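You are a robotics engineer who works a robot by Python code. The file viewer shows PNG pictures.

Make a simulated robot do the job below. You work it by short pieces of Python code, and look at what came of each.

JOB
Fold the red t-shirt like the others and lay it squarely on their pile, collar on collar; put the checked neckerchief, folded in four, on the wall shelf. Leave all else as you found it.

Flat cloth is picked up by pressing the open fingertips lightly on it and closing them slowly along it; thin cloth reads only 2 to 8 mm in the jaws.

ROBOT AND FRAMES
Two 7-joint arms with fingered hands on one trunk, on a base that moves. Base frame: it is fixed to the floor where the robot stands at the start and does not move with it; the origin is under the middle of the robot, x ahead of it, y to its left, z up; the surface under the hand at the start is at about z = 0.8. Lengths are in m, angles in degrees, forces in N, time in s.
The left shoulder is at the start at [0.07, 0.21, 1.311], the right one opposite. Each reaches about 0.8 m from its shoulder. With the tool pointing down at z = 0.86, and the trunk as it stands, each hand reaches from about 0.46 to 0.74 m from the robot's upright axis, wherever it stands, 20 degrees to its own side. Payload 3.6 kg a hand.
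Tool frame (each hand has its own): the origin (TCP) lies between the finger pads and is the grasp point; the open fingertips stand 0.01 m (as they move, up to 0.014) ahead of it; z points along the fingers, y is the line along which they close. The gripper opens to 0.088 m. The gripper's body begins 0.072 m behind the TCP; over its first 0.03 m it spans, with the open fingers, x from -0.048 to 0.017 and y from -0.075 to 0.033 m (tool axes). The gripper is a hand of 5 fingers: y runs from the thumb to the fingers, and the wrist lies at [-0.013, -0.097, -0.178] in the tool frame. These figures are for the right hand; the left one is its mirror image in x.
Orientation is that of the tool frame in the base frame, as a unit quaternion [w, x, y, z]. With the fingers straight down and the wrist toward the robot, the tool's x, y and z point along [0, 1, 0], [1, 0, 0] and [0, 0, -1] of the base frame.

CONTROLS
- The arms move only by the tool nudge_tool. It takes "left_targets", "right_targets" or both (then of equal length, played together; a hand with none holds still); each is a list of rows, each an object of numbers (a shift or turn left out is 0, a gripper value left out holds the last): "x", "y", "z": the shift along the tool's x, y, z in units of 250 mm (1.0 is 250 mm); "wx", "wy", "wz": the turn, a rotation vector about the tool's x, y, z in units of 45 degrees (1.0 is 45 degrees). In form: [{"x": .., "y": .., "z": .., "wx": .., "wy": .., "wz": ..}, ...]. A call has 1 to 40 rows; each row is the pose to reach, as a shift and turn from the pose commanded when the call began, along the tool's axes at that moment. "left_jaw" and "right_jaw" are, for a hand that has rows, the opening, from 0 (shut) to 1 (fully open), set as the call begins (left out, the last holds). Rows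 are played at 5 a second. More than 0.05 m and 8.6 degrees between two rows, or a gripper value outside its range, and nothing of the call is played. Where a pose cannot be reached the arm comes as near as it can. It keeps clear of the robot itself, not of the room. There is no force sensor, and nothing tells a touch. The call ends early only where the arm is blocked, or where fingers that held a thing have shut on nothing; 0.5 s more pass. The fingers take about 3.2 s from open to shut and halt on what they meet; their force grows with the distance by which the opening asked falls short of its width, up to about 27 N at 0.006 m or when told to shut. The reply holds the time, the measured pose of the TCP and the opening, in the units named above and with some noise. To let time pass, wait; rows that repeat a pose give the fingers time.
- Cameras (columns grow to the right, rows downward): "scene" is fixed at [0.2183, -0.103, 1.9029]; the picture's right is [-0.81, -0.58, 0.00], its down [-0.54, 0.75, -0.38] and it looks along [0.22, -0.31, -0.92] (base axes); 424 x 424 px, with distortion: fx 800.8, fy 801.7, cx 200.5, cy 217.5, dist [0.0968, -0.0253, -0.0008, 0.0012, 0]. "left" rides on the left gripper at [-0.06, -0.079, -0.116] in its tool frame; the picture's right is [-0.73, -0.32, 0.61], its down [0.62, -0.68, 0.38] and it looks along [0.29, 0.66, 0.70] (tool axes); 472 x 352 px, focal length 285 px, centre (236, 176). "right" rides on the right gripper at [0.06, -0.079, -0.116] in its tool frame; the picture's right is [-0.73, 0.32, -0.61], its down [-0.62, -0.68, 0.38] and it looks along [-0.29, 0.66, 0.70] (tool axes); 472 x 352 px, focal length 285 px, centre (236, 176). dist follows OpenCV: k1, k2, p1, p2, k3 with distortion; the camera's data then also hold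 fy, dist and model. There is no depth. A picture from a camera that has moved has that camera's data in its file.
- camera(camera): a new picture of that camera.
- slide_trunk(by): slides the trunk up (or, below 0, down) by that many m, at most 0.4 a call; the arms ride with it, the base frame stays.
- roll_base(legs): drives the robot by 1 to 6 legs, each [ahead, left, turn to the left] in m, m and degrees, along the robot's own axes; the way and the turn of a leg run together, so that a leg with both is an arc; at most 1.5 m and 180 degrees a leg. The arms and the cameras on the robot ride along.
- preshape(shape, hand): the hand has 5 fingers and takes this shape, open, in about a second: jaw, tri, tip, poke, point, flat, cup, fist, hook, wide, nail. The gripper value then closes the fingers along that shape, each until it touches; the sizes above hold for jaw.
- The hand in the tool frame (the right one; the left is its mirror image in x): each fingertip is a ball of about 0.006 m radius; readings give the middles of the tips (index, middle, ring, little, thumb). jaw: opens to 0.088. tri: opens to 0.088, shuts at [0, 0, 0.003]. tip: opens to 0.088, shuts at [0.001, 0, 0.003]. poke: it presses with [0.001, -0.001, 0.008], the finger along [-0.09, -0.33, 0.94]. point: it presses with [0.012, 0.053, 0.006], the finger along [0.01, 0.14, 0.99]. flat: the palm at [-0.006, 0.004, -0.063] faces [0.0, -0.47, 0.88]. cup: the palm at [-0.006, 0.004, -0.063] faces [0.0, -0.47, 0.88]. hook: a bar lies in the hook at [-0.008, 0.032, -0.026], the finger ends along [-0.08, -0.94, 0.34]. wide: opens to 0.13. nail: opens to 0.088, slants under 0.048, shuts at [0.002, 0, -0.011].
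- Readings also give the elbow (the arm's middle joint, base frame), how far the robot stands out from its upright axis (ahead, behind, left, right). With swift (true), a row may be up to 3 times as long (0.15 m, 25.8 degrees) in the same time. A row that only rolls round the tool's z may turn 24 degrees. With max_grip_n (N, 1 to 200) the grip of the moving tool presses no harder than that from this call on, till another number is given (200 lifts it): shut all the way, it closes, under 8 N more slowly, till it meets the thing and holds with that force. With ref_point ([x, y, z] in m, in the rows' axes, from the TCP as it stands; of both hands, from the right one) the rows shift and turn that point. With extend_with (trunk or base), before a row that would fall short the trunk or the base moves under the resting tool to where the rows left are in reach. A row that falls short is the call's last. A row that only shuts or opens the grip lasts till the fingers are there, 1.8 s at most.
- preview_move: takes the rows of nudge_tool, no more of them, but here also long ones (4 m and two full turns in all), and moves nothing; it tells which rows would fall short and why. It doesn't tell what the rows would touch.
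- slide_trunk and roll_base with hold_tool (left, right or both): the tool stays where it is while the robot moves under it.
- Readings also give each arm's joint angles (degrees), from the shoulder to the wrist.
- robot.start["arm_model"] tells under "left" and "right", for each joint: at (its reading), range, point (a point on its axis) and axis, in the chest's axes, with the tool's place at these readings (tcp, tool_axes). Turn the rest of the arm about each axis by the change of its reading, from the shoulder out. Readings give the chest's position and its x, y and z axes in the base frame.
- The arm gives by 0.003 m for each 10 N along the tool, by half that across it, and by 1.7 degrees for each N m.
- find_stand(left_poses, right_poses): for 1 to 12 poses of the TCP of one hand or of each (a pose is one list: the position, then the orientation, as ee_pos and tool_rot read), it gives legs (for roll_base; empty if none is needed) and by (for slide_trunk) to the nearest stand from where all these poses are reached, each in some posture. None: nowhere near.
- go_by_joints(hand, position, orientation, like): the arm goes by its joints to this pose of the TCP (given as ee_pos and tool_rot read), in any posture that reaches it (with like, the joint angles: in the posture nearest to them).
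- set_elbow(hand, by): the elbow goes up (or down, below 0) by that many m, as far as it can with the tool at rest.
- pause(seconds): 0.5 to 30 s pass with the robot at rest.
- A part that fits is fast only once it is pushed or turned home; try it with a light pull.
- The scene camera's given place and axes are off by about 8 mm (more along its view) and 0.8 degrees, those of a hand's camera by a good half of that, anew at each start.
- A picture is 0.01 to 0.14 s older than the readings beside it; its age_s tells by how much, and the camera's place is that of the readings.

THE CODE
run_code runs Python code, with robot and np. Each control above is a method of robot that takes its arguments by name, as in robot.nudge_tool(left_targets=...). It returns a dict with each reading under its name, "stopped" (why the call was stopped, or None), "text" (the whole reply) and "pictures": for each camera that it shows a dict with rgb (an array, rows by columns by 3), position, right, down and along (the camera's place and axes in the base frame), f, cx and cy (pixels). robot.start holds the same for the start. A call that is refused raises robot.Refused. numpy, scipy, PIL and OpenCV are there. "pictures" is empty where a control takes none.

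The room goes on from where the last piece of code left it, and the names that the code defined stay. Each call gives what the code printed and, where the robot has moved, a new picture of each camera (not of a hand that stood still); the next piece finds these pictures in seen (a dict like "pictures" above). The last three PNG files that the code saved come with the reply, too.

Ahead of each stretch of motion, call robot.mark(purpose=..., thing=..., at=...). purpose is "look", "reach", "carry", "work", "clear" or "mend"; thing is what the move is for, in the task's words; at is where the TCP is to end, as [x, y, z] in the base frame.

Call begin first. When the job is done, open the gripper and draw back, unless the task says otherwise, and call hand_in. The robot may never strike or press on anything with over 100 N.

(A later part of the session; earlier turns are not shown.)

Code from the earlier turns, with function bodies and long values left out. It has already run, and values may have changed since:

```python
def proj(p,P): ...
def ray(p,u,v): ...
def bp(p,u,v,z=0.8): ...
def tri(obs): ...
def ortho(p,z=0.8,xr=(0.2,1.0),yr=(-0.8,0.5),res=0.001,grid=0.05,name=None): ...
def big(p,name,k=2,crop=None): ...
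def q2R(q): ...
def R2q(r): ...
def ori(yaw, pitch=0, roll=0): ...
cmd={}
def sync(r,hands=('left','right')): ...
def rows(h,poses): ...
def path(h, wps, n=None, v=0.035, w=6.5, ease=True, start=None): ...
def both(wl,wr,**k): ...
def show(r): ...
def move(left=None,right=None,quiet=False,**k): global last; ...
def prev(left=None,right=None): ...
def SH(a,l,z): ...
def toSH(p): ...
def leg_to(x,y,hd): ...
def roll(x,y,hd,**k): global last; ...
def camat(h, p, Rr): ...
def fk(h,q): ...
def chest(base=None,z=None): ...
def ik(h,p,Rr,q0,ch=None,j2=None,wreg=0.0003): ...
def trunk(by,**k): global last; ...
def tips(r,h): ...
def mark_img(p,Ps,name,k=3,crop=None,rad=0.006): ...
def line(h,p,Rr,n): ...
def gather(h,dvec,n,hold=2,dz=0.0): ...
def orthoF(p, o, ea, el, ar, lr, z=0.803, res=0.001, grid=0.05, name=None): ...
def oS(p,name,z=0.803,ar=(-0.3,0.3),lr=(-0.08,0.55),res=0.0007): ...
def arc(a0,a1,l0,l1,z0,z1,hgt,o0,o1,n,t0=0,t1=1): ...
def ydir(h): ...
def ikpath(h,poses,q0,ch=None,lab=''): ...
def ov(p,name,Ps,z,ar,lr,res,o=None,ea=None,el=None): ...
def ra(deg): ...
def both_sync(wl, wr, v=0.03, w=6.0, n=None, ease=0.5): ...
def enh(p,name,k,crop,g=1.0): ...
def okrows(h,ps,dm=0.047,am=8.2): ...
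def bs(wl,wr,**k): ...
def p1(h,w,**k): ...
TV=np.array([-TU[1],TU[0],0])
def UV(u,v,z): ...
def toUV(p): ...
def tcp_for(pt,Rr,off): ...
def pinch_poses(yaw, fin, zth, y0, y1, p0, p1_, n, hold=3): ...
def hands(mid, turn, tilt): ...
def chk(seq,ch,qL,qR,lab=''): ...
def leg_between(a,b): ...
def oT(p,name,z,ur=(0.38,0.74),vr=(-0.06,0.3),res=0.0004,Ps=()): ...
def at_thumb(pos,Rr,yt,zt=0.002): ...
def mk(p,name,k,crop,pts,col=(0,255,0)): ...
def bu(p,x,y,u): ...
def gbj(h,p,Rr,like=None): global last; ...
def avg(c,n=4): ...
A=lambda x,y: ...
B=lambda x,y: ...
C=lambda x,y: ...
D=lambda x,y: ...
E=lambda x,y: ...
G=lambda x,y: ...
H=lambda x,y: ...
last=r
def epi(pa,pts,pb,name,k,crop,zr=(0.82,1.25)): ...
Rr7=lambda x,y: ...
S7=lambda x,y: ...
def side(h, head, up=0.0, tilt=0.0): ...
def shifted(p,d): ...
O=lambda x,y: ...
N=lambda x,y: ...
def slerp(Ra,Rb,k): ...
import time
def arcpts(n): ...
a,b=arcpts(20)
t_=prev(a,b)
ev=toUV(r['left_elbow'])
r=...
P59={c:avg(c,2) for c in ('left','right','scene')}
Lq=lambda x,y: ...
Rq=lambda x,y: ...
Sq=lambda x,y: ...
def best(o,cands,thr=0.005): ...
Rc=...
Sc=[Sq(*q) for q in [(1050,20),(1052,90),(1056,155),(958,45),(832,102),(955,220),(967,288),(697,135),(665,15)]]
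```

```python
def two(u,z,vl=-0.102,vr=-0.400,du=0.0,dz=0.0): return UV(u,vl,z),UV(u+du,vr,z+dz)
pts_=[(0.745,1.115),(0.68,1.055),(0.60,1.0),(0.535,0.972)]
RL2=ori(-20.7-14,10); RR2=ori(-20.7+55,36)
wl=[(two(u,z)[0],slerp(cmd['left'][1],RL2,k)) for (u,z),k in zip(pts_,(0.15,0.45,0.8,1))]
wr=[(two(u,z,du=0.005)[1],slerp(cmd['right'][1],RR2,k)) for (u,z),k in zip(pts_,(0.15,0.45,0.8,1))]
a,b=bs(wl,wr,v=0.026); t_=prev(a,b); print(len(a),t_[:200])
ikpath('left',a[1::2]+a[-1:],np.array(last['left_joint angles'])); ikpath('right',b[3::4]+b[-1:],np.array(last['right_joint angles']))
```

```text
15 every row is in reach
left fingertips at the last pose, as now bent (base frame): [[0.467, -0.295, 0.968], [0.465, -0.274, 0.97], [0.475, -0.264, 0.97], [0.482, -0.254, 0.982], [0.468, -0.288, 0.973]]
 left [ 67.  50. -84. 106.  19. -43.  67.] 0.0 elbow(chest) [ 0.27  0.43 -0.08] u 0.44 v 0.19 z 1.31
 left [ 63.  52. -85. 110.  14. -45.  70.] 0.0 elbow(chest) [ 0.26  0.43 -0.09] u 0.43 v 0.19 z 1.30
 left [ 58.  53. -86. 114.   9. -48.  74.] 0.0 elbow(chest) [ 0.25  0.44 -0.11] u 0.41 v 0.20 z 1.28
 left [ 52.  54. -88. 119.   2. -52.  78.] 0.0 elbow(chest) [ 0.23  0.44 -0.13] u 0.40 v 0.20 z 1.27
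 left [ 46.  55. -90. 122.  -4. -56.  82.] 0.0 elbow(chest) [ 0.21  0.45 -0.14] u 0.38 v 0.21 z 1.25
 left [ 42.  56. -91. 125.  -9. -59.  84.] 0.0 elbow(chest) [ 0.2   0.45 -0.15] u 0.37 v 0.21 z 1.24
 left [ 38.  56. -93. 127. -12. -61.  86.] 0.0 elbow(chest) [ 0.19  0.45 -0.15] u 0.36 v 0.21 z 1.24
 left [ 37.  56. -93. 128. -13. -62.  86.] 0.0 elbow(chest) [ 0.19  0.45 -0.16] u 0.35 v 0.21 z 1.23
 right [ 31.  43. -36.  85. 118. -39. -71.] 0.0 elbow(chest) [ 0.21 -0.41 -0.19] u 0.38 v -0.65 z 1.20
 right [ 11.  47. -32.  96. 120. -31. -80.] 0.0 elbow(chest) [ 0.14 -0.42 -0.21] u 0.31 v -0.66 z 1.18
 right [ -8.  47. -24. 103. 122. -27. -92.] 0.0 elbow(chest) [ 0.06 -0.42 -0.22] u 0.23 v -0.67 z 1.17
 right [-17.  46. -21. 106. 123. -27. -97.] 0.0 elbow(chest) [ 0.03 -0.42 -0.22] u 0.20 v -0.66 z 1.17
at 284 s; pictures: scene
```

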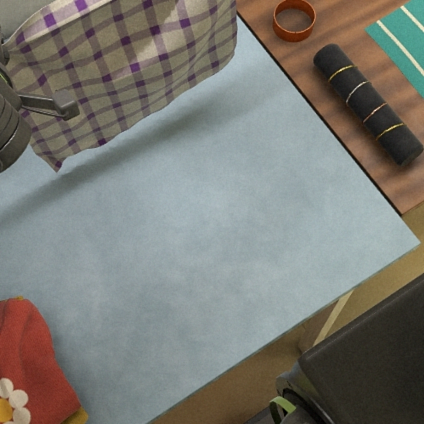

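```python
ch=chest()
for seed in ([30,30,-35,103,25,-58,25],[22,20,-22,103,25,-65,15]):
    qs,e,pts=ik('left',*cmd['left'],np.array(seed,float),ch); print(qs,e,toUV(ch[0]+ch[1]@pts[3]).round(3))
    RL2=ori(-20.7-16,18)
    wl=[(two(u,z)[0],slerp(cmd['left'][1],RL2,k)) for (u,z),k in zip(pts_,(0.15,0.45,0.8,1))]
    a,b=bs(wl,wr,v=0.026); ikpath('left',a[2::4]+a[-1:],qs)
```

```text
[ 33.7  31.  -33.2 103.5  23.7 -55.7  23.4] 0.0 [0.408 0.113 1.178]
 left [ 27.  33. -33. 108.  21. -55.  26.] 0.0 elbow(chest) [ 0.21  0.37 -0.23] u 0.38 v 0.13 z 1.17
 left [ 11.  35. -31. 117.  10. -51.  31.] 0.0 elbow(chest) [ 0.14  0.38 -0.25] u 0.31 v 0.14 z 1.14
 left [ -9.  35. -29. 123.  -4. -46.  36.] 0.0 elbow(chest) [ 0.05  0.38 -0.26] u 0.22 v 0.14 z 1.13
 left [-21.  35. -28. 126. -13. -42.  38.] 0.0 elbow(chest) [ 0.    0.38 -0.25] u 0.17 v 0.13 z 1.14
 left [-21.  35. -28. 126. -13. -42.  38.] 0.0 elbow(chest) [ 0.    0.38 -0.25] u 0.17 v 0.13 z 1.14
[ 28.1  21.3 -21.6 103.5  21.8 -60.1  11. ] 0.0 [0.397 0.07  1.148]
 left [ 22.  23. -21. 108.  20. -59.  12.] 0.0 elbow(chest) [ 0.2   0.32 -0.26] u 0.37 v 0.08 z 1.13
 left [  4.  24. -20. 117.  12. -53.  15.] 0.0 elbow(chest) [ 0.12  0.33 -0.28] u 0.29 v 0.09 z 1.11
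 left [-15.  24. -19. 123.   2. -45.  17.] 0.0 elbow(chest) [ 0.02  0.33 -0.28] u 0.19 v 0.08 z 1.11
 left [-26.  23. -18. 126.  -3. -40.  18.] 0.0 elbow(chest) [-0.03  0.32 -0.27] u 0.13 v 0.08 z 1.12
 left [-26.  23. -18. 126.  -3. -40.  18.] 0.0 elbow(chest) [-0.03  0.32 -0.27] u 0.13 v 0.08 z 1.12
at 284 s; pictures: none, as the robot has not moved
```

```python
robot.mark(purpose='work',thing='checked neckerchief',at=[float(x) for x in wl[-1][0]])
r=robot.set_elbow(hand='left',by=-0.12); last=r; show(r); print(toUV(r['left_elbow']))
a,b=bs(wl,wr,v=0.026); t_=prev(a,b); print(len(a),t_[:60])
assert t_.startswith('every') and toUV(r['left_elbow'])[1]<0.16
r=move(a,b); print(toUV(r['left_elbow']))
P60={c:avg(c,2) for c in ('left','right','scene')}
oT(P60['scene'],'a.png',0.803,(0.42,0.86),(-0.5,-0.02),0.0005); big(P60['right'],'b.png',2); big(P60['left'],'c.png',2)
```

```text
t 285.9 stopped None
left [ 0.6959 -0.3769  1.1498] err mm [-1.  -0.3 -0.2] ang 0.5 grip 0.0 J [35.3, 33.9, -36.3, 103.9, 25.0, -54.2, 26.3] elb [0.424, -0.028, 1.19]
right [ 0.5915 -0.654   1.1505] err mm [-0.7 -0.5  0.5] ang 0.3 grip 0.0 J [40.1, 40.5, -37.4, 78.0, 117.6, -43.3, -68.6] elb [0.156, -0.743, 1.219]
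[0.40652556 0.1236809  1.19      ]
15 every row is in reach
left fingertips at the last pose, as n
t 290.1 stopped None
left [ 0.4634 -0.2841  0.9719] err mm [-1.   0.4 -0.1] ang 0.4 grip 0.0 J [-18.6, 38.2, -30.7, 125.9, -14.1, -42.0, 43.6] elb [0.219, 0.073, 1.147]
right [ 0.3632 -0.5649  0.9721] err mm [-0.5  0.2  0.1] ang 0.1 grip 0.0 J [-16.0, 46.2, -21.8, 105.8, 123.2, -26.1, -96.9] elb [-0.05, -0.694, 1.173]
[0.17905858 0.14569841 1.147     ]
at 290 s; pictures: scene, right, left, a.png, b.png, c.png
```

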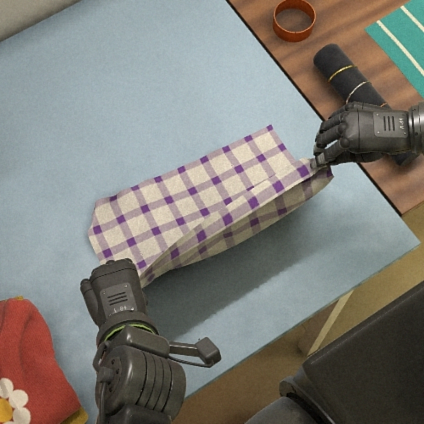

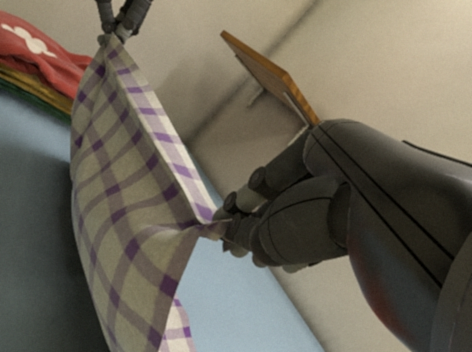

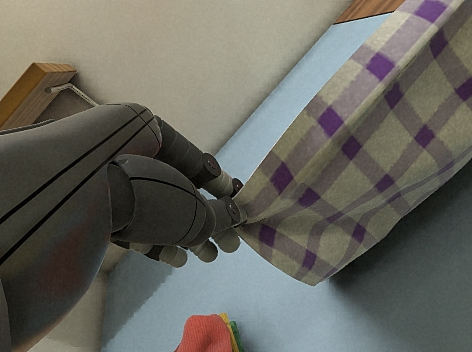

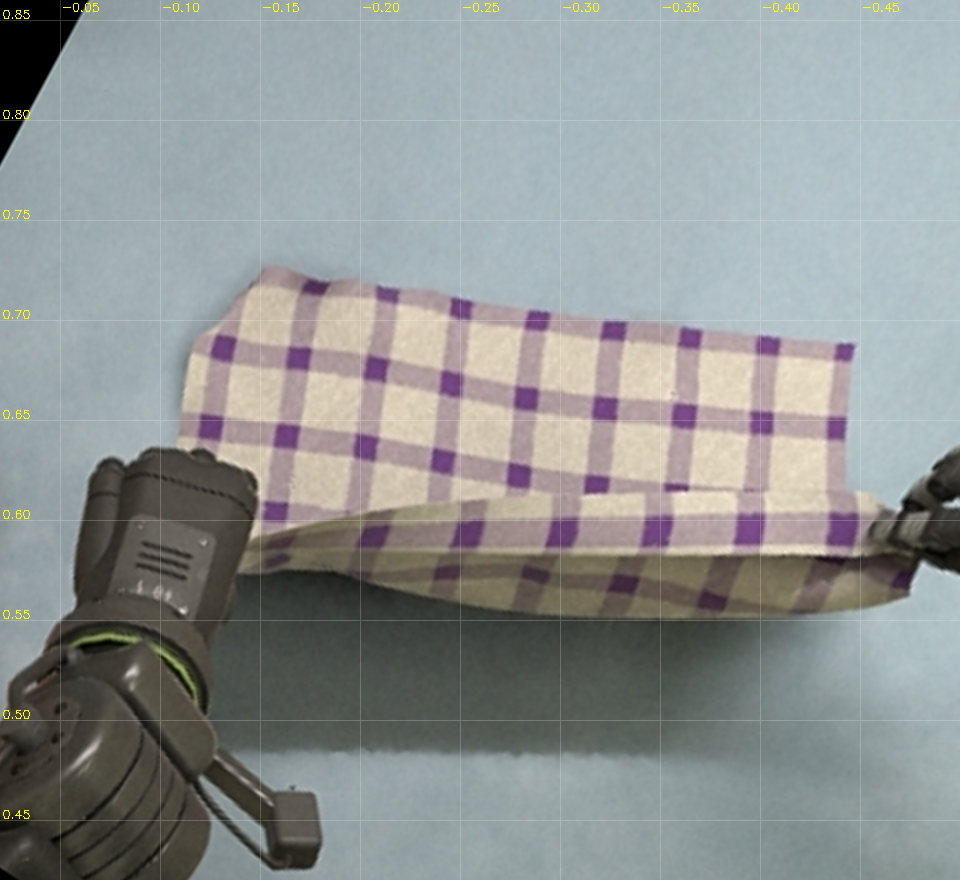

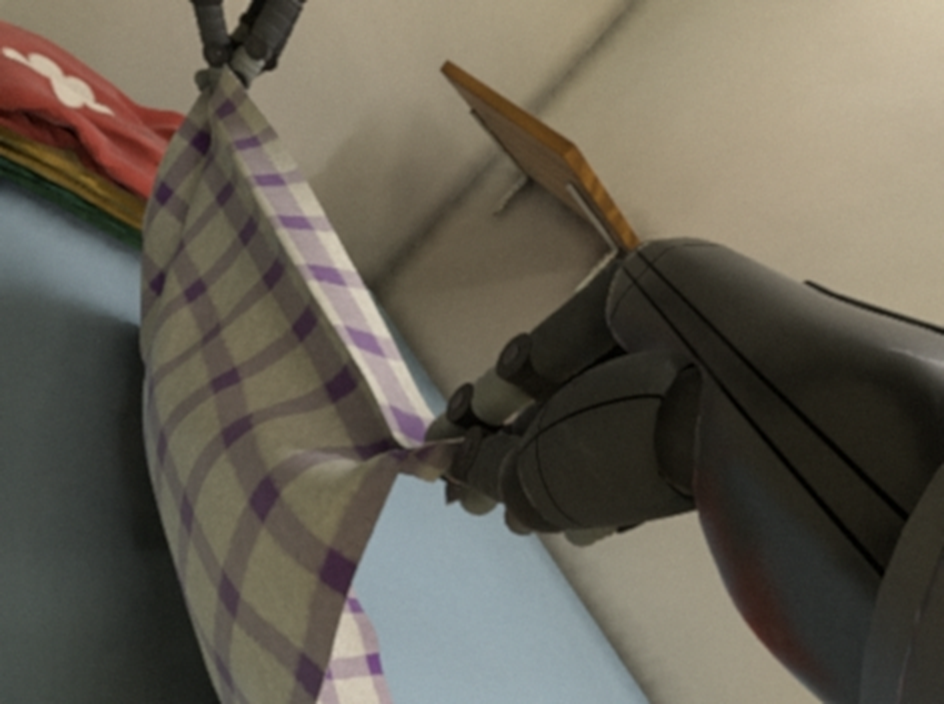

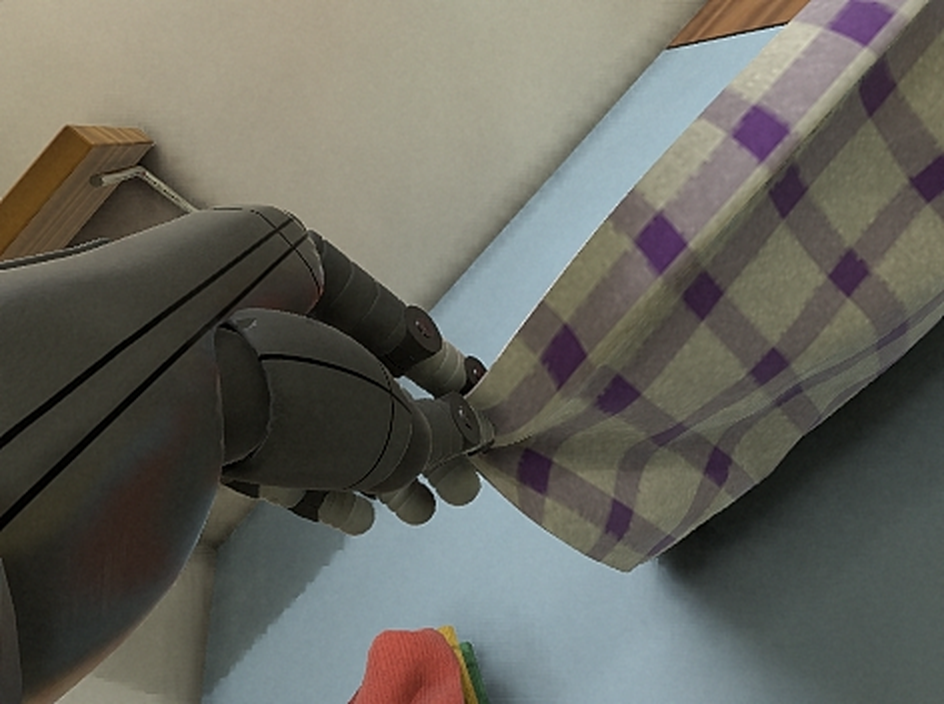

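```python
print('roll',toUV(bp(P60['scene'],330,55,0.825)).round(3),toUV(bp(P60['scene'],410,160,0.825)).round(3))
RL3=ori(-20.7-14,2); RR3=ori(-20.7+50,27)
tl=UV(0.712,-0.139,0); tr_=UV(0.677,-0.429,0); fa=(UV(1,0,0)*np.cos(np.radians(7))-TV*np.sin(np.radians(7)))
Z=np.array([0,0,1.0])
prof=[(-0.11,0.95,0.25),(-0.05,0.905,0.6),(0.0,0.858,0.95),(0.006,0.845,1)]
wl=[(tl+fa*s+Z*z+TV*0.012*(1-k),slerp(cmd['left'][1],RL3,k)) for s,z,k in prof]
wr=[(tr_+fa*s*0.85+Z*z+TV*0.012*(1-k),slerp(cmd['right'][1],RR3,k)) for s,z,k in prof]
a,b=bs(wl,wr,v=0.02); t_=prev(a,b); print(len(a),t_[:60],[round(float(np.linalg.norm(x[0]-y[0])),3) for x,y in zip(a,b)])
ikpath('left',a[2::4]+a[-1:],np.array(last['left_joint angles']))
assert t_.startswith('every')
robot.mark(purpose='work',thing='checked neckerchief',at=[float(x) for x in tl+Z*0.818])
r=move(a,b)
P61={c:avg(c,2) for c in ('left','right','scene')}
oT(P61['scene'],'a.png',0.806,(0.42,0.86),(-0.5,-0.02),0.0005); big(P61['right'],'b.png',2); big(P61['left'],'c.png',2)
```

```text
roll [ 0.727 -0.587  0.825] [ 0.514 -0.575  0.825]
15 every row is in reach
left fingertips at the last pose, as n [0.297, 0.296, 0.295, 0.294, 0.293, 0.292, 0.292, 0.292, 0.292, 0.292, 0.292, 0.292, 0.292, 0.292, 0.292]
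 left [-11.  36. -33. 121. -10. -45.  41.] 0.0 elbow(chest) [ 0.04  0.38 -0.26] u 0.21 v 0.14 z 1.13
 left [  4.  29. -38. 105.  -1. -46.  35.] 0.0 elbow(chest) [ 0.11  0.35 -0.27] u 0.27 v 0.10 z 1.12
 left [ 18.  20. -41.  79.   7. -43.  29.] 0.0 elbow(chest) [ 0.18  0.3  -0.27] u 0.34 v 0.06 z 1.12
 left [ 24.  14. -43.  62.  11. -37.  26.] 0.0 elbow(chest) [ 0.21  0.27 -0.27] u 0.38 v 0.02 z 1.12
 left [ 24.  14. -43.  62.  11. -37.  26.] 0.0 elbow(chest) [ 0.21  0.27 -0.27] u 0.38 v 0.02 z 1.12
t 293.6 stopped None
left [ 0.6211 -0.3844  0.8445] err mm [-1.1  0.1 -0.5] ang 0.1 grip 0.0 J [24.0, 15.0, -44.5, 63.8, 10.4, -37.2, 27.5] elb [0.362, -0.108, 1.125]
right [ 0.4859 -0.643   0.8448] err mm [-0.3 -0.  -0.2] ang 0.2 grip 0.0 J [17.3, 24.9, -29.7, 50.4, 120.2, -39.5, -107.5] elb [0.119, -0.654, 1.128]
at 294 s; pictures: scene, right, left, a.png, b.png, c.png
```

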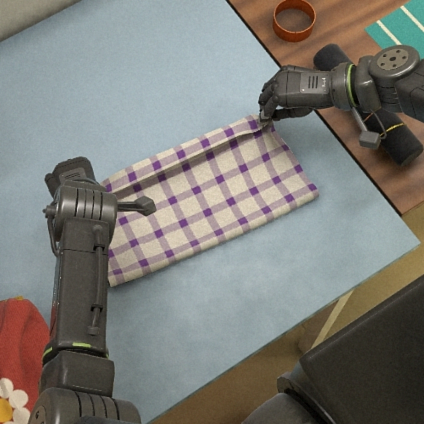

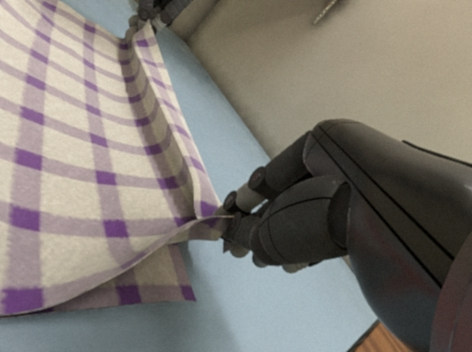

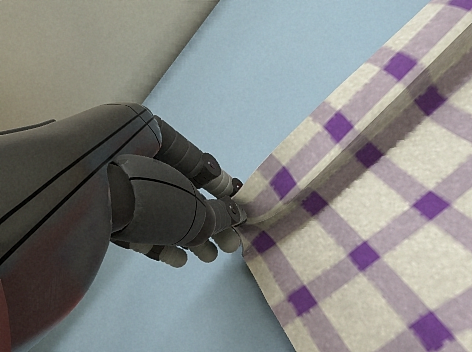

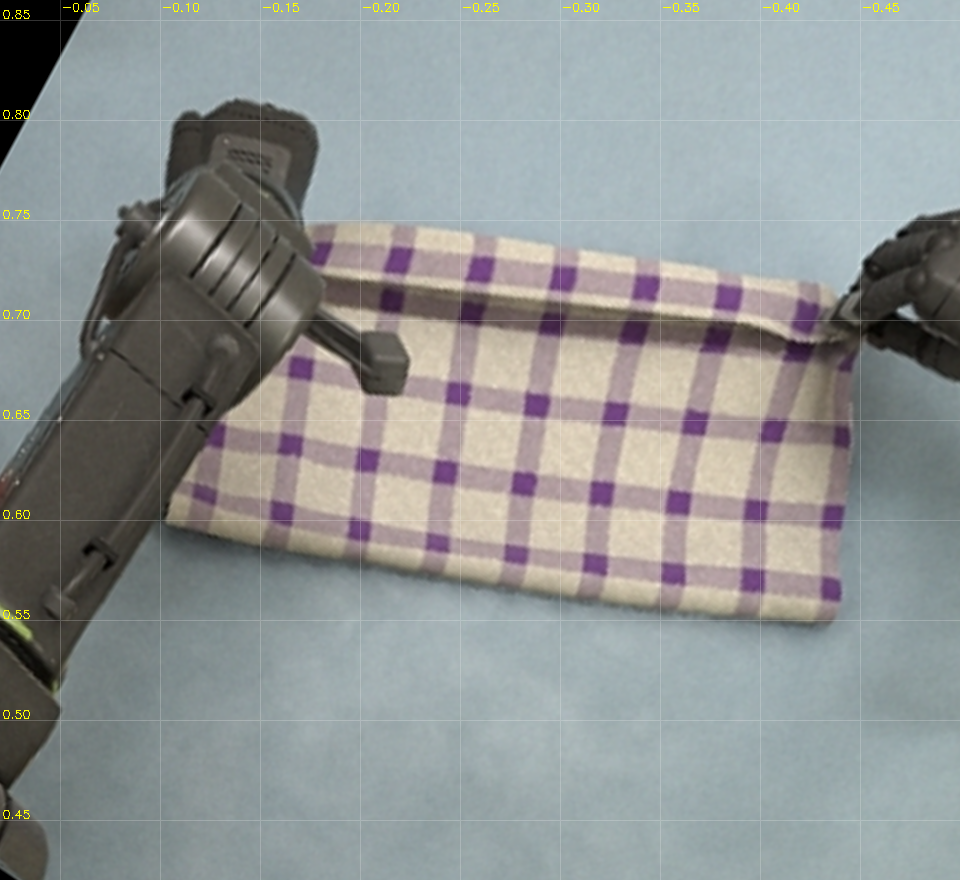

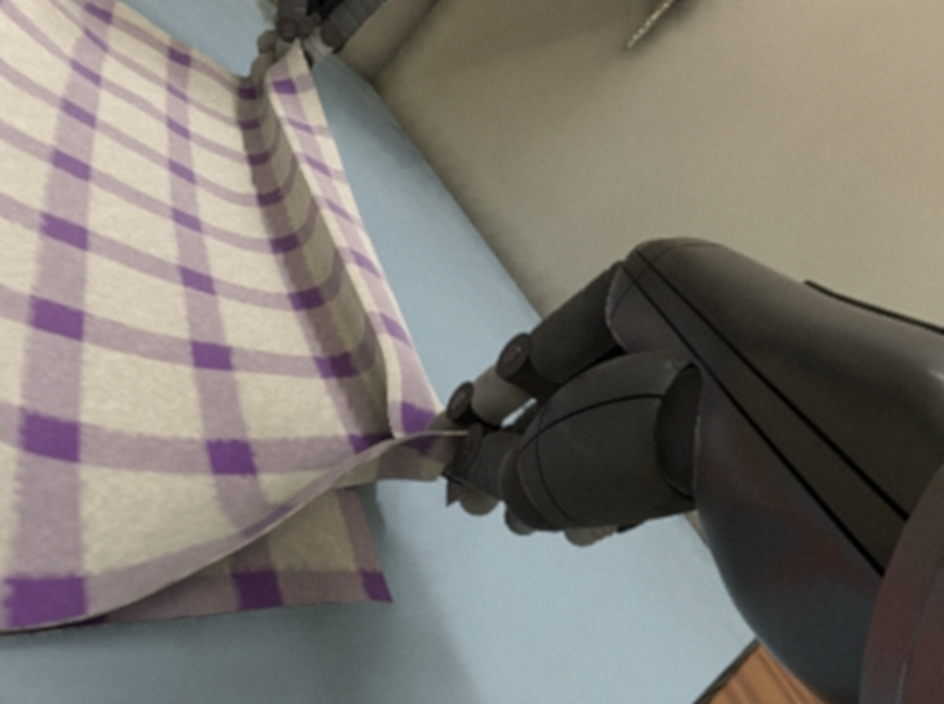

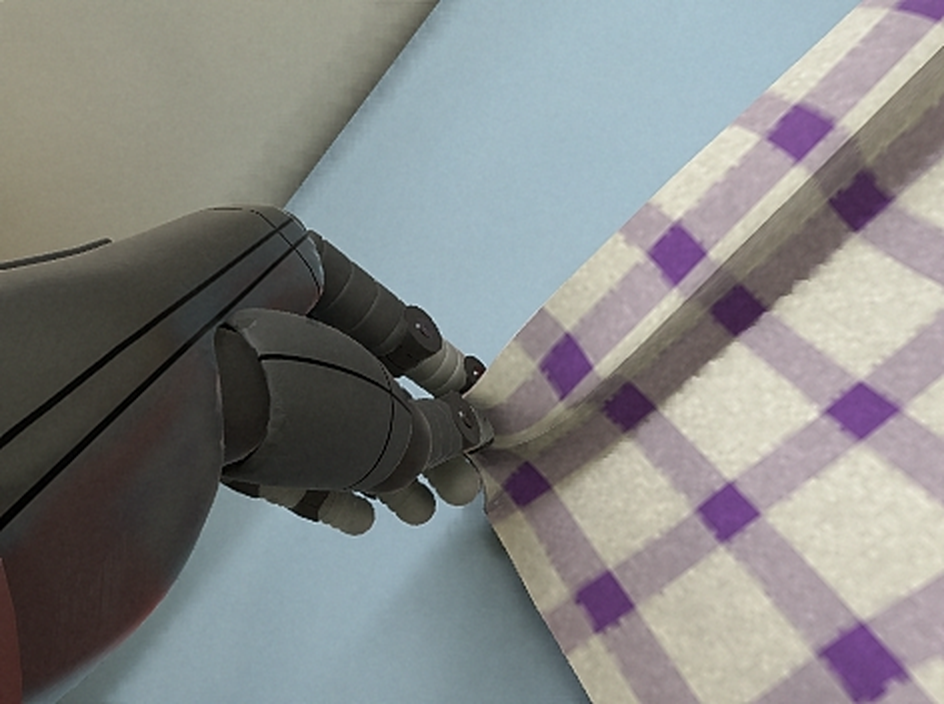

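```python
p=P61['right']
for nm,(x,y) in dict(Ca=(392,602),sq8=(375,585),sq7=(257,590),top_r3=(45,598),top_r3c1=(50,436),top_r2c1=(232,456)).items(): print(nm,toUV(bp(p,x/2-.5,y/2-.5,0.803 if nm[0]!='t' else 0.808)).round(4))
p=P60['scene']
for nm,(x,y) in dict(Ca=(271.5,124),).items(): print(nm,toUV(bp(p,x,y,0.803)).round(4))
```

```text
Ca [ 0.6828 -0.4467  0.803 ]
sq8 [ 0.679  -0.4413  0.803 ]
sq7 [ 0.643  -0.4377  0.803 ]
top_r3 [ 0.6002 -0.4359  0.808 ]
top_r3c1 [ 0.6032 -0.4028  0.808 ]
top_r2c1 [ 0.6424 -0.4048  0.808 ]
Ca [ 0.6871 -0.4482  0.803 ]
at 294 s; pictures: none, as the robot has not moved
```

```python
Fl=UV(0.571,-0.1215,0.805); Fr=UV(0.528,-0.4125,0.805)
RLm=ori(-20.7-15,14); RRm=ori(-20.7+53,34)
prof=[(0.125,0.088,0.3),(0.055,0.14,0.75),(-0.025,0.125,1)]
wl=[(Fl+fa*s+Z*h,slerp(RL3,RLm,k)) for s,h,k in prof]; wr=[(Fr+fa*s+Z*h,slerp(RR3,RRm,k)) for s,h,k in prof]
a,b=bs(wl,wr,v=0.024)
prof=[(0.04,0.115,0.7),(0.098,0.072,0.3),(0.128,0.036,0)]
wl=[(Fl+fa*s+Z*h,slerp(RL3,RLm,k)) for s,h,k in prof]; wr=[(Fr+fa*s+Z*h,slerp(RR3,RRm,k)) for s,h,k in prof]
sv=dict(cmd); cmd['left']=a[-1]; cmd['right']=b[-1]; a2,b2=bs(wl,wr,v=0.02); cmd.update(sv)
a+=a2; b+=b2; t_=prev(a,b); print(len(a),t_[:60]); assert t_.startswith('every')
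robot.mark(purpose='mend',thing='checked neckerchief',at=[float(x) for x in a[-1][0]])
r=move(a,b); print(toUV(r['left_elbow']))
P62={c:avg(c,2) for c in ('left','right','scene')}
oT(P62['scene'],'a.png',0.806,(0.42,0.86),(-0.5,-0.02),0.0005); big(P62['right'],'b.png',2); big(P62['left'],'c.png',2)
print([toUV(cmd[h][0]).round(3) for h in ('left','right')])
```

```text
24 every row is in reach
left fingertips at the last pose, as n
t 299.0 stopped None
left [ 0.6033 -0.3749  0.8411] err mm [-1.2  0.1  0.1] ang 0.3 grip 0.0 J [21.1, 17.5, -45.4, 68.7, 9.0, -38.1, 30.4] elb [0.352, -0.091, 1.121]
right [ 0.4612 -0.6324  0.8412] err mm [-0.2 -0.4  0.2] ang 0.1 grip 0.0 J [11.5, 26.8, -28.4, 57.6, 119.4, -37.3, -106.2] elb [0.089, -0.653, 1.123]
[0.36144251 0.03929774 1.121     ]
[array([ 0.698, -0.137,  0.841]), array([ 0.655, -0.428,  0.841])]
at 299 s; pictures: scene, right, left, a.png, b.png, c.png
```

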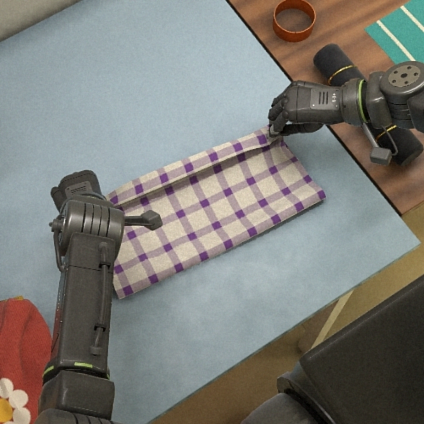

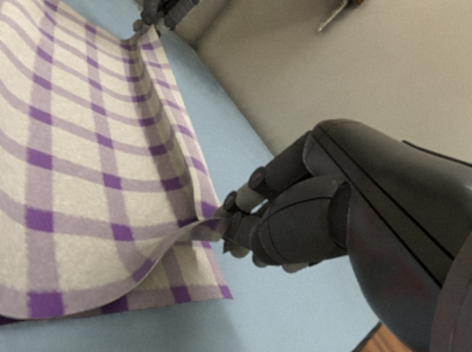

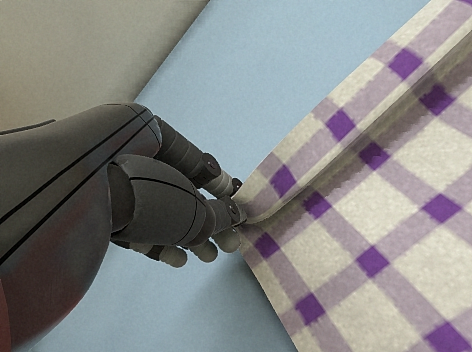

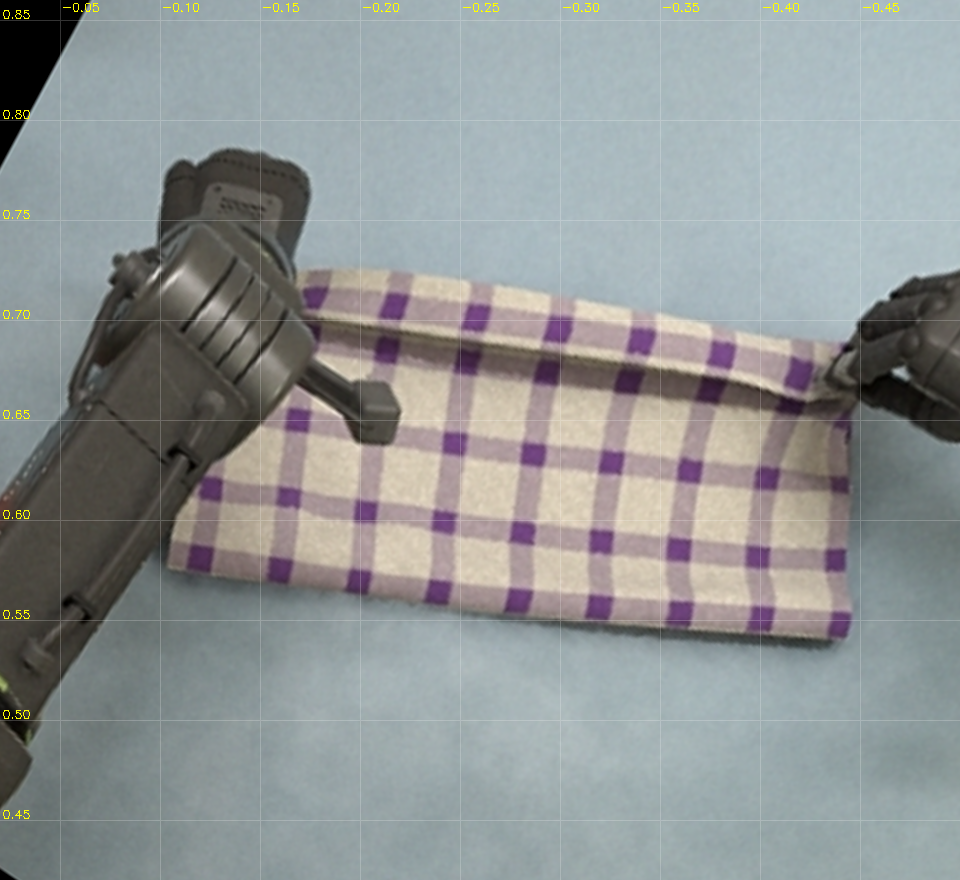

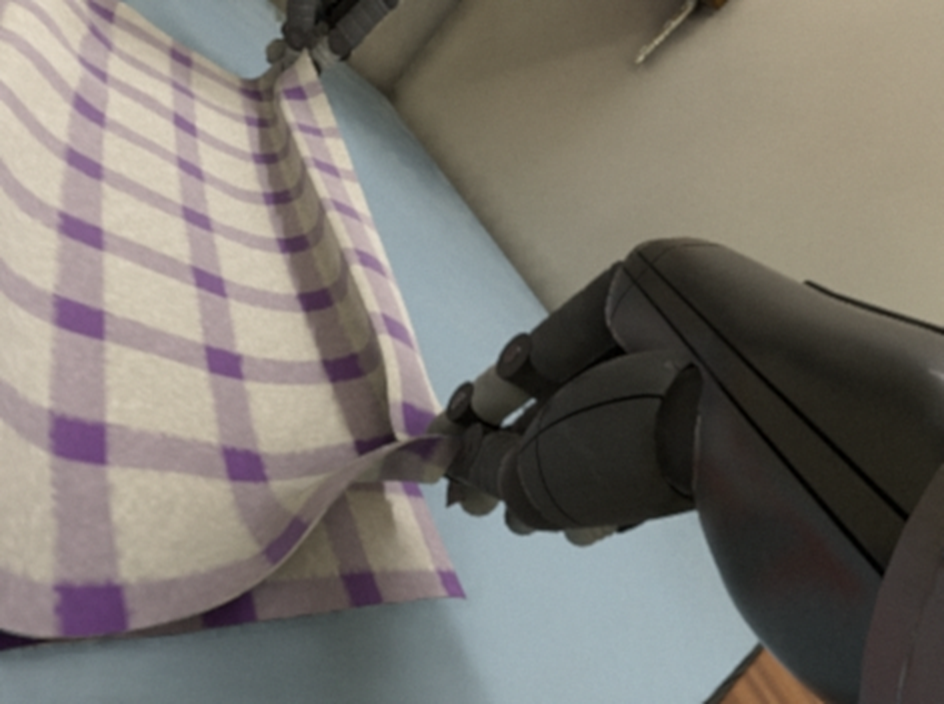

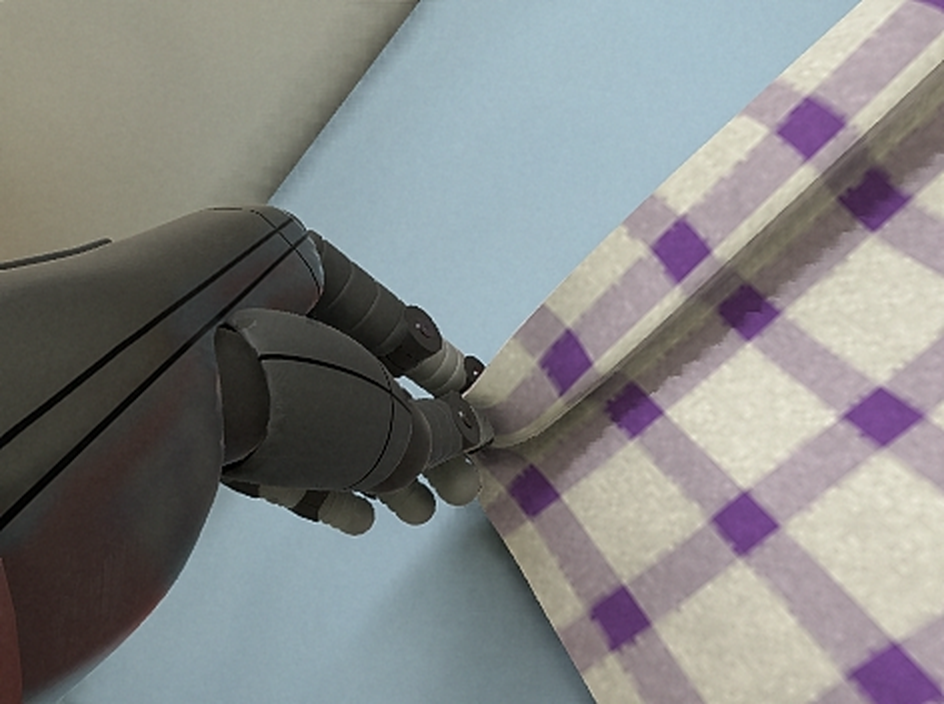

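```python
prof=[(0.11,0.08,0.3),(0.045,0.128,0.75),(-0.035,0.108,1)]
wl=[(Fl+fa*s+Z*(h+0.006*k),slerp(RL3,RLm,k)) for s,h,k in prof]; wr=[(Fr+fa*s+Z*h,slerp(RR3,RRm,k)) for s,h,k in prof]
a,b=bs(wl,wr,v=0.026)
prof=[(0.032,0.098,0.7),(0.088,0.06,0.3),(0.12,0.028,0)]
wl=[(Fl+fa*(s+0.004)+Z*(h+0.012*k),slerp(RL3,RLm,k)) for s,h,k in prof]; wr=[(Fr+fa*s+Z*h,slerp(RR3,RRm,k)) for s,h,k in prof]
sv=dict(cmd); cmd['left']=a[-1]; cmd['right']=b[-1]; a2,b2=bs(wl,wr,v=0.02); cmd.update(sv)
a+=a2; b+=b2; t_=prev(a,b); print(len(a),t_[:60]); assert t_.startswith('every')
robot.mark(purpose='mend',thing='checked neckerchief',at=[float(x) for x in a[-1][0]])
r=move(a,b); print(toUV(r['left_elbow']))
P63={c:avg(c,2) for c in ('left','right','scene')}
oT(P63['scene'],'a.png',0.806,(0.42,0.86),(-0.5,-0.02),0.0005); big(P63['right'],'b.png',2); big(P63['left'],'c.png',2)
print([toUV(cmd[h][0]).round(3) for h in ('left','right')])
```

```text
23 every row is in reach
left fingertips at the last pose, as n
t 304.4 stopped None
left [ 0.5999 -0.3733  0.8329] err mm [-1.1 -0.2 -0.1] ang 0.3 grip 0.0 J [21.1, 17.4, -46.5, 67.3, 8.1, -36.6, 31.8] elb [0.351, -0.092, 1.12]
right [ 0.4545 -0.6278  0.8332] err mm [0.1 0.5 0.2] ang 0.2 grip 0.0 J [10.7, 26.1, -27.9, 56.8, 119.8, -37.7, -107.9] elb [0.087, -0.649, 1.12]
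[0.36086054 0.03800882 1.12      ]
[array([ 0.694, -0.137,  0.833]), array([ 0.647, -0.427,  0.833])]
at 304 s; pictures: scene, right, left, a.png, b.png, c.png
```

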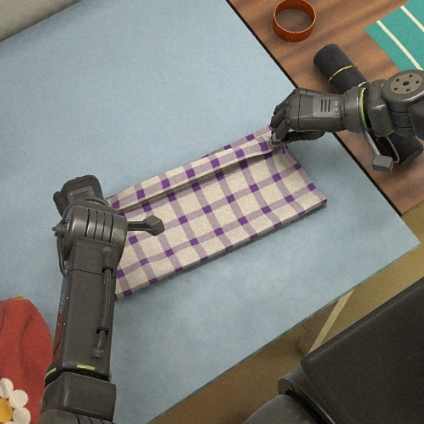

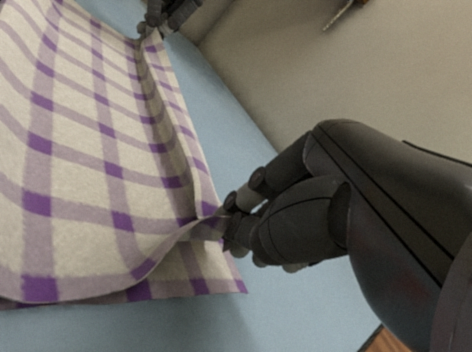

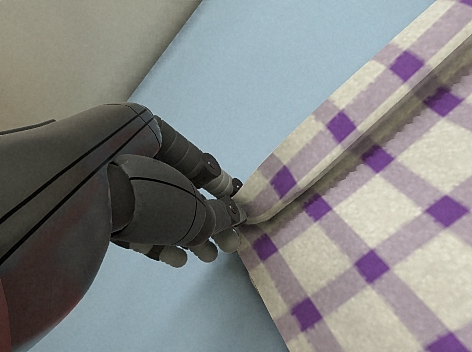

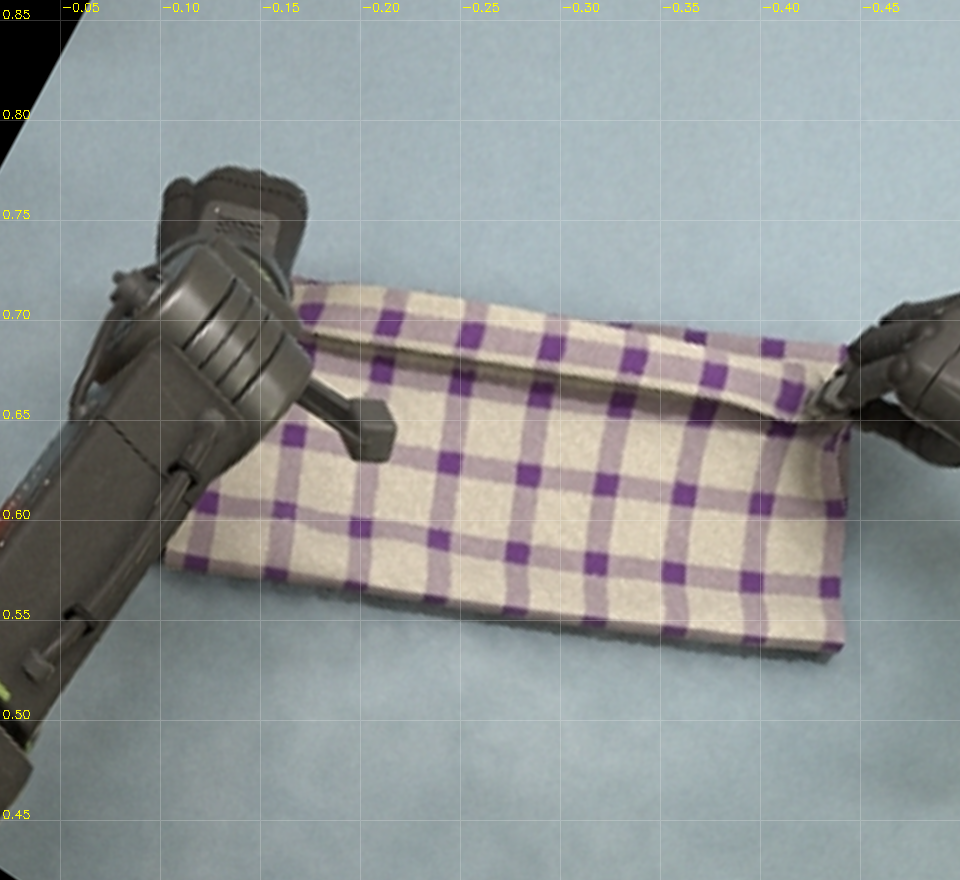

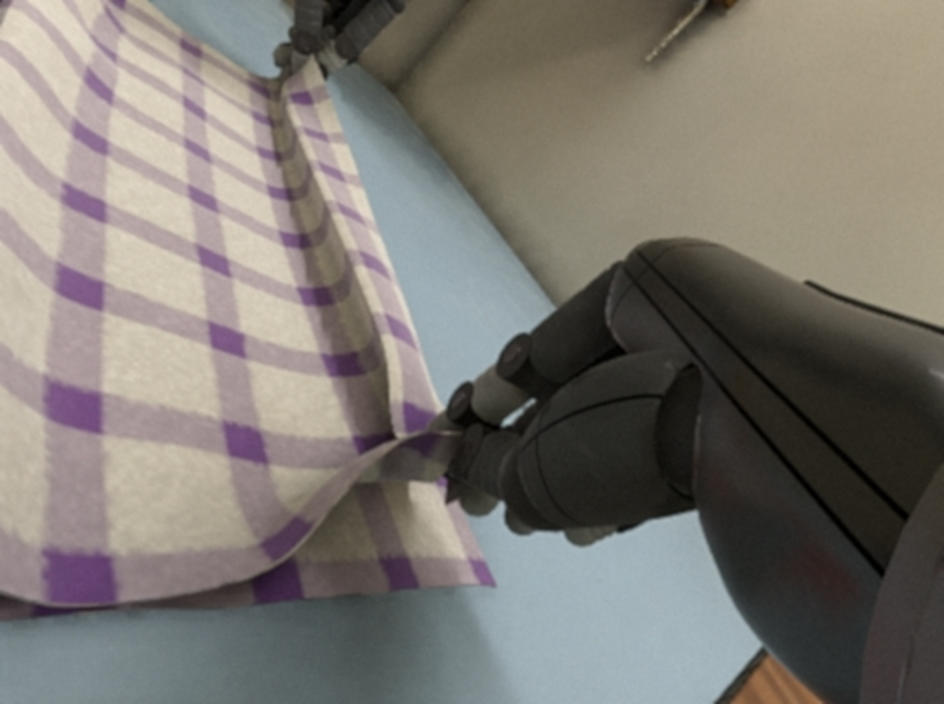

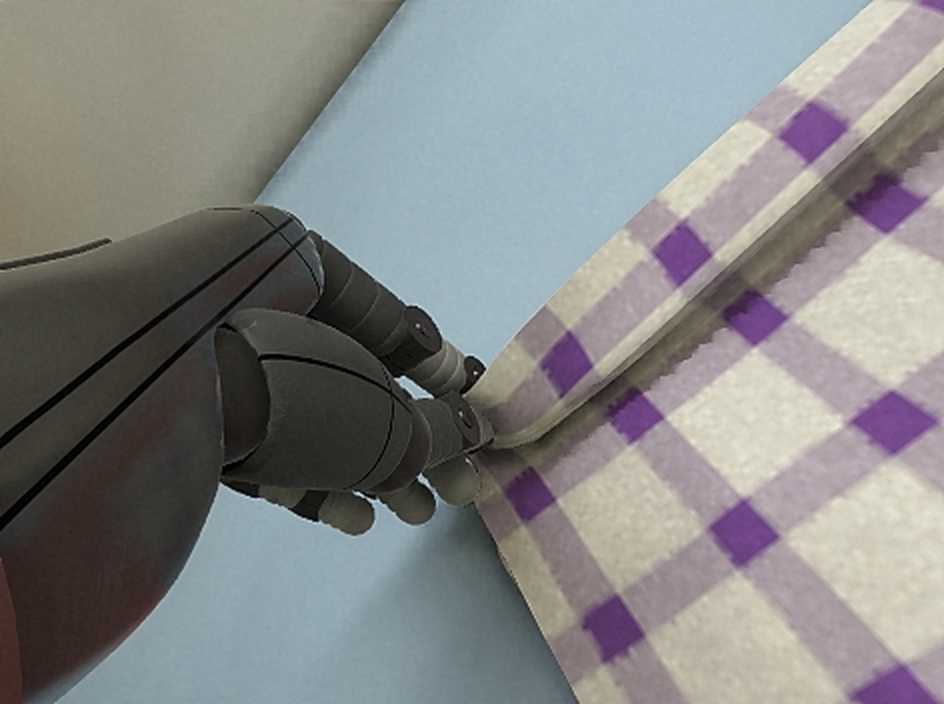

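```python
wl=[(UV(0.706,-0.138,0.824),ori(-20.7-12,-1)),(UV(0.712,-0.138,0.8175),ori(-20.7-12,-3))]
wr=[(UV(0.661,-0.431,0.825),ori(-20.7+50,24)),(UV(0.668,-0.433,0.819),ori(-20.7+50,20))]
a,b=bs(wl,wr,n=4); t_=prev(a,b); print(t_[:60]); assert t_.startswith('every')
robot.mark(purpose='work',thing='checked neckerchief',at=[float(x) for x in a[-1][0]])
r=move(a,b)
pl,Rl=cmd['left']; pr,Rr_=cmd['right']
a=[(pl+(Z*0.004+fa*0.004)*min(1,(i+1)/8),Rl) for i in range(10)]; b=[(pr+(Z*0.008+fa*0.002)*min(1,(i+1)/8),Rr_) for i in range(10)]
robot.mark(purpose='clear',thing='checked neckerchief',at=[float(x) for x in a[-1][0]])
r=move(a,b,left_jaw=0.55,right_jaw=0.55)
P64={c:avg(c,2) for c in ('left','right','scene')}
oT(P64['scene'],'a.png',0.806,(0.42,0.86),(-0.5,-0.02),0.0005); big(P64['right'],'b.png',2); big(P64['left'],'c.png',2)
```

```text
every row is in reach
left fingertips at the last pose, as n
t 305.7 stopped None
left [ 0.6161 -0.3813  0.8168] err mm [-1.2 -0.5 -0.7] ang 0.2 grip 0.0 J [27.4, 12.3, -47.5, 54.5, 13.7, -36.9, 28.2] elb [0.371, -0.128, 1.131]
right [ 0.472  -0.6415  0.8192] err mm [ 0.2 -0.3  0.2] ang 0.4 grip 0.0 J [17.6, 25.3, -33.7, 50.4, 113.8, -35.3, -100.5] elb [0.119, -0.655, 1.128]
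t 307.8 stopped None
left [ 0.62   -0.383   0.8207] err mm [-0.8 -0.4 -0.8] ang 0.2 grip 0.0482 J [28.0, 12.2, -47.5, 54.4, 14.1, -37.5, 27.9] elb [0.373, -0.13, 1.132]
right [ 0.4738 -0.6425  0.827 ] err mm [ 0.2 -0.4  0. ] ang 0.2 grip 0.048 J [17.4, 26.7, -34.6, 53.1, 112.8, -34.5, -97.8] elb [0.115, -0.66, 1.13]
at 308 s; pictures: scene, right, left, a.png, b.png, c.png
```

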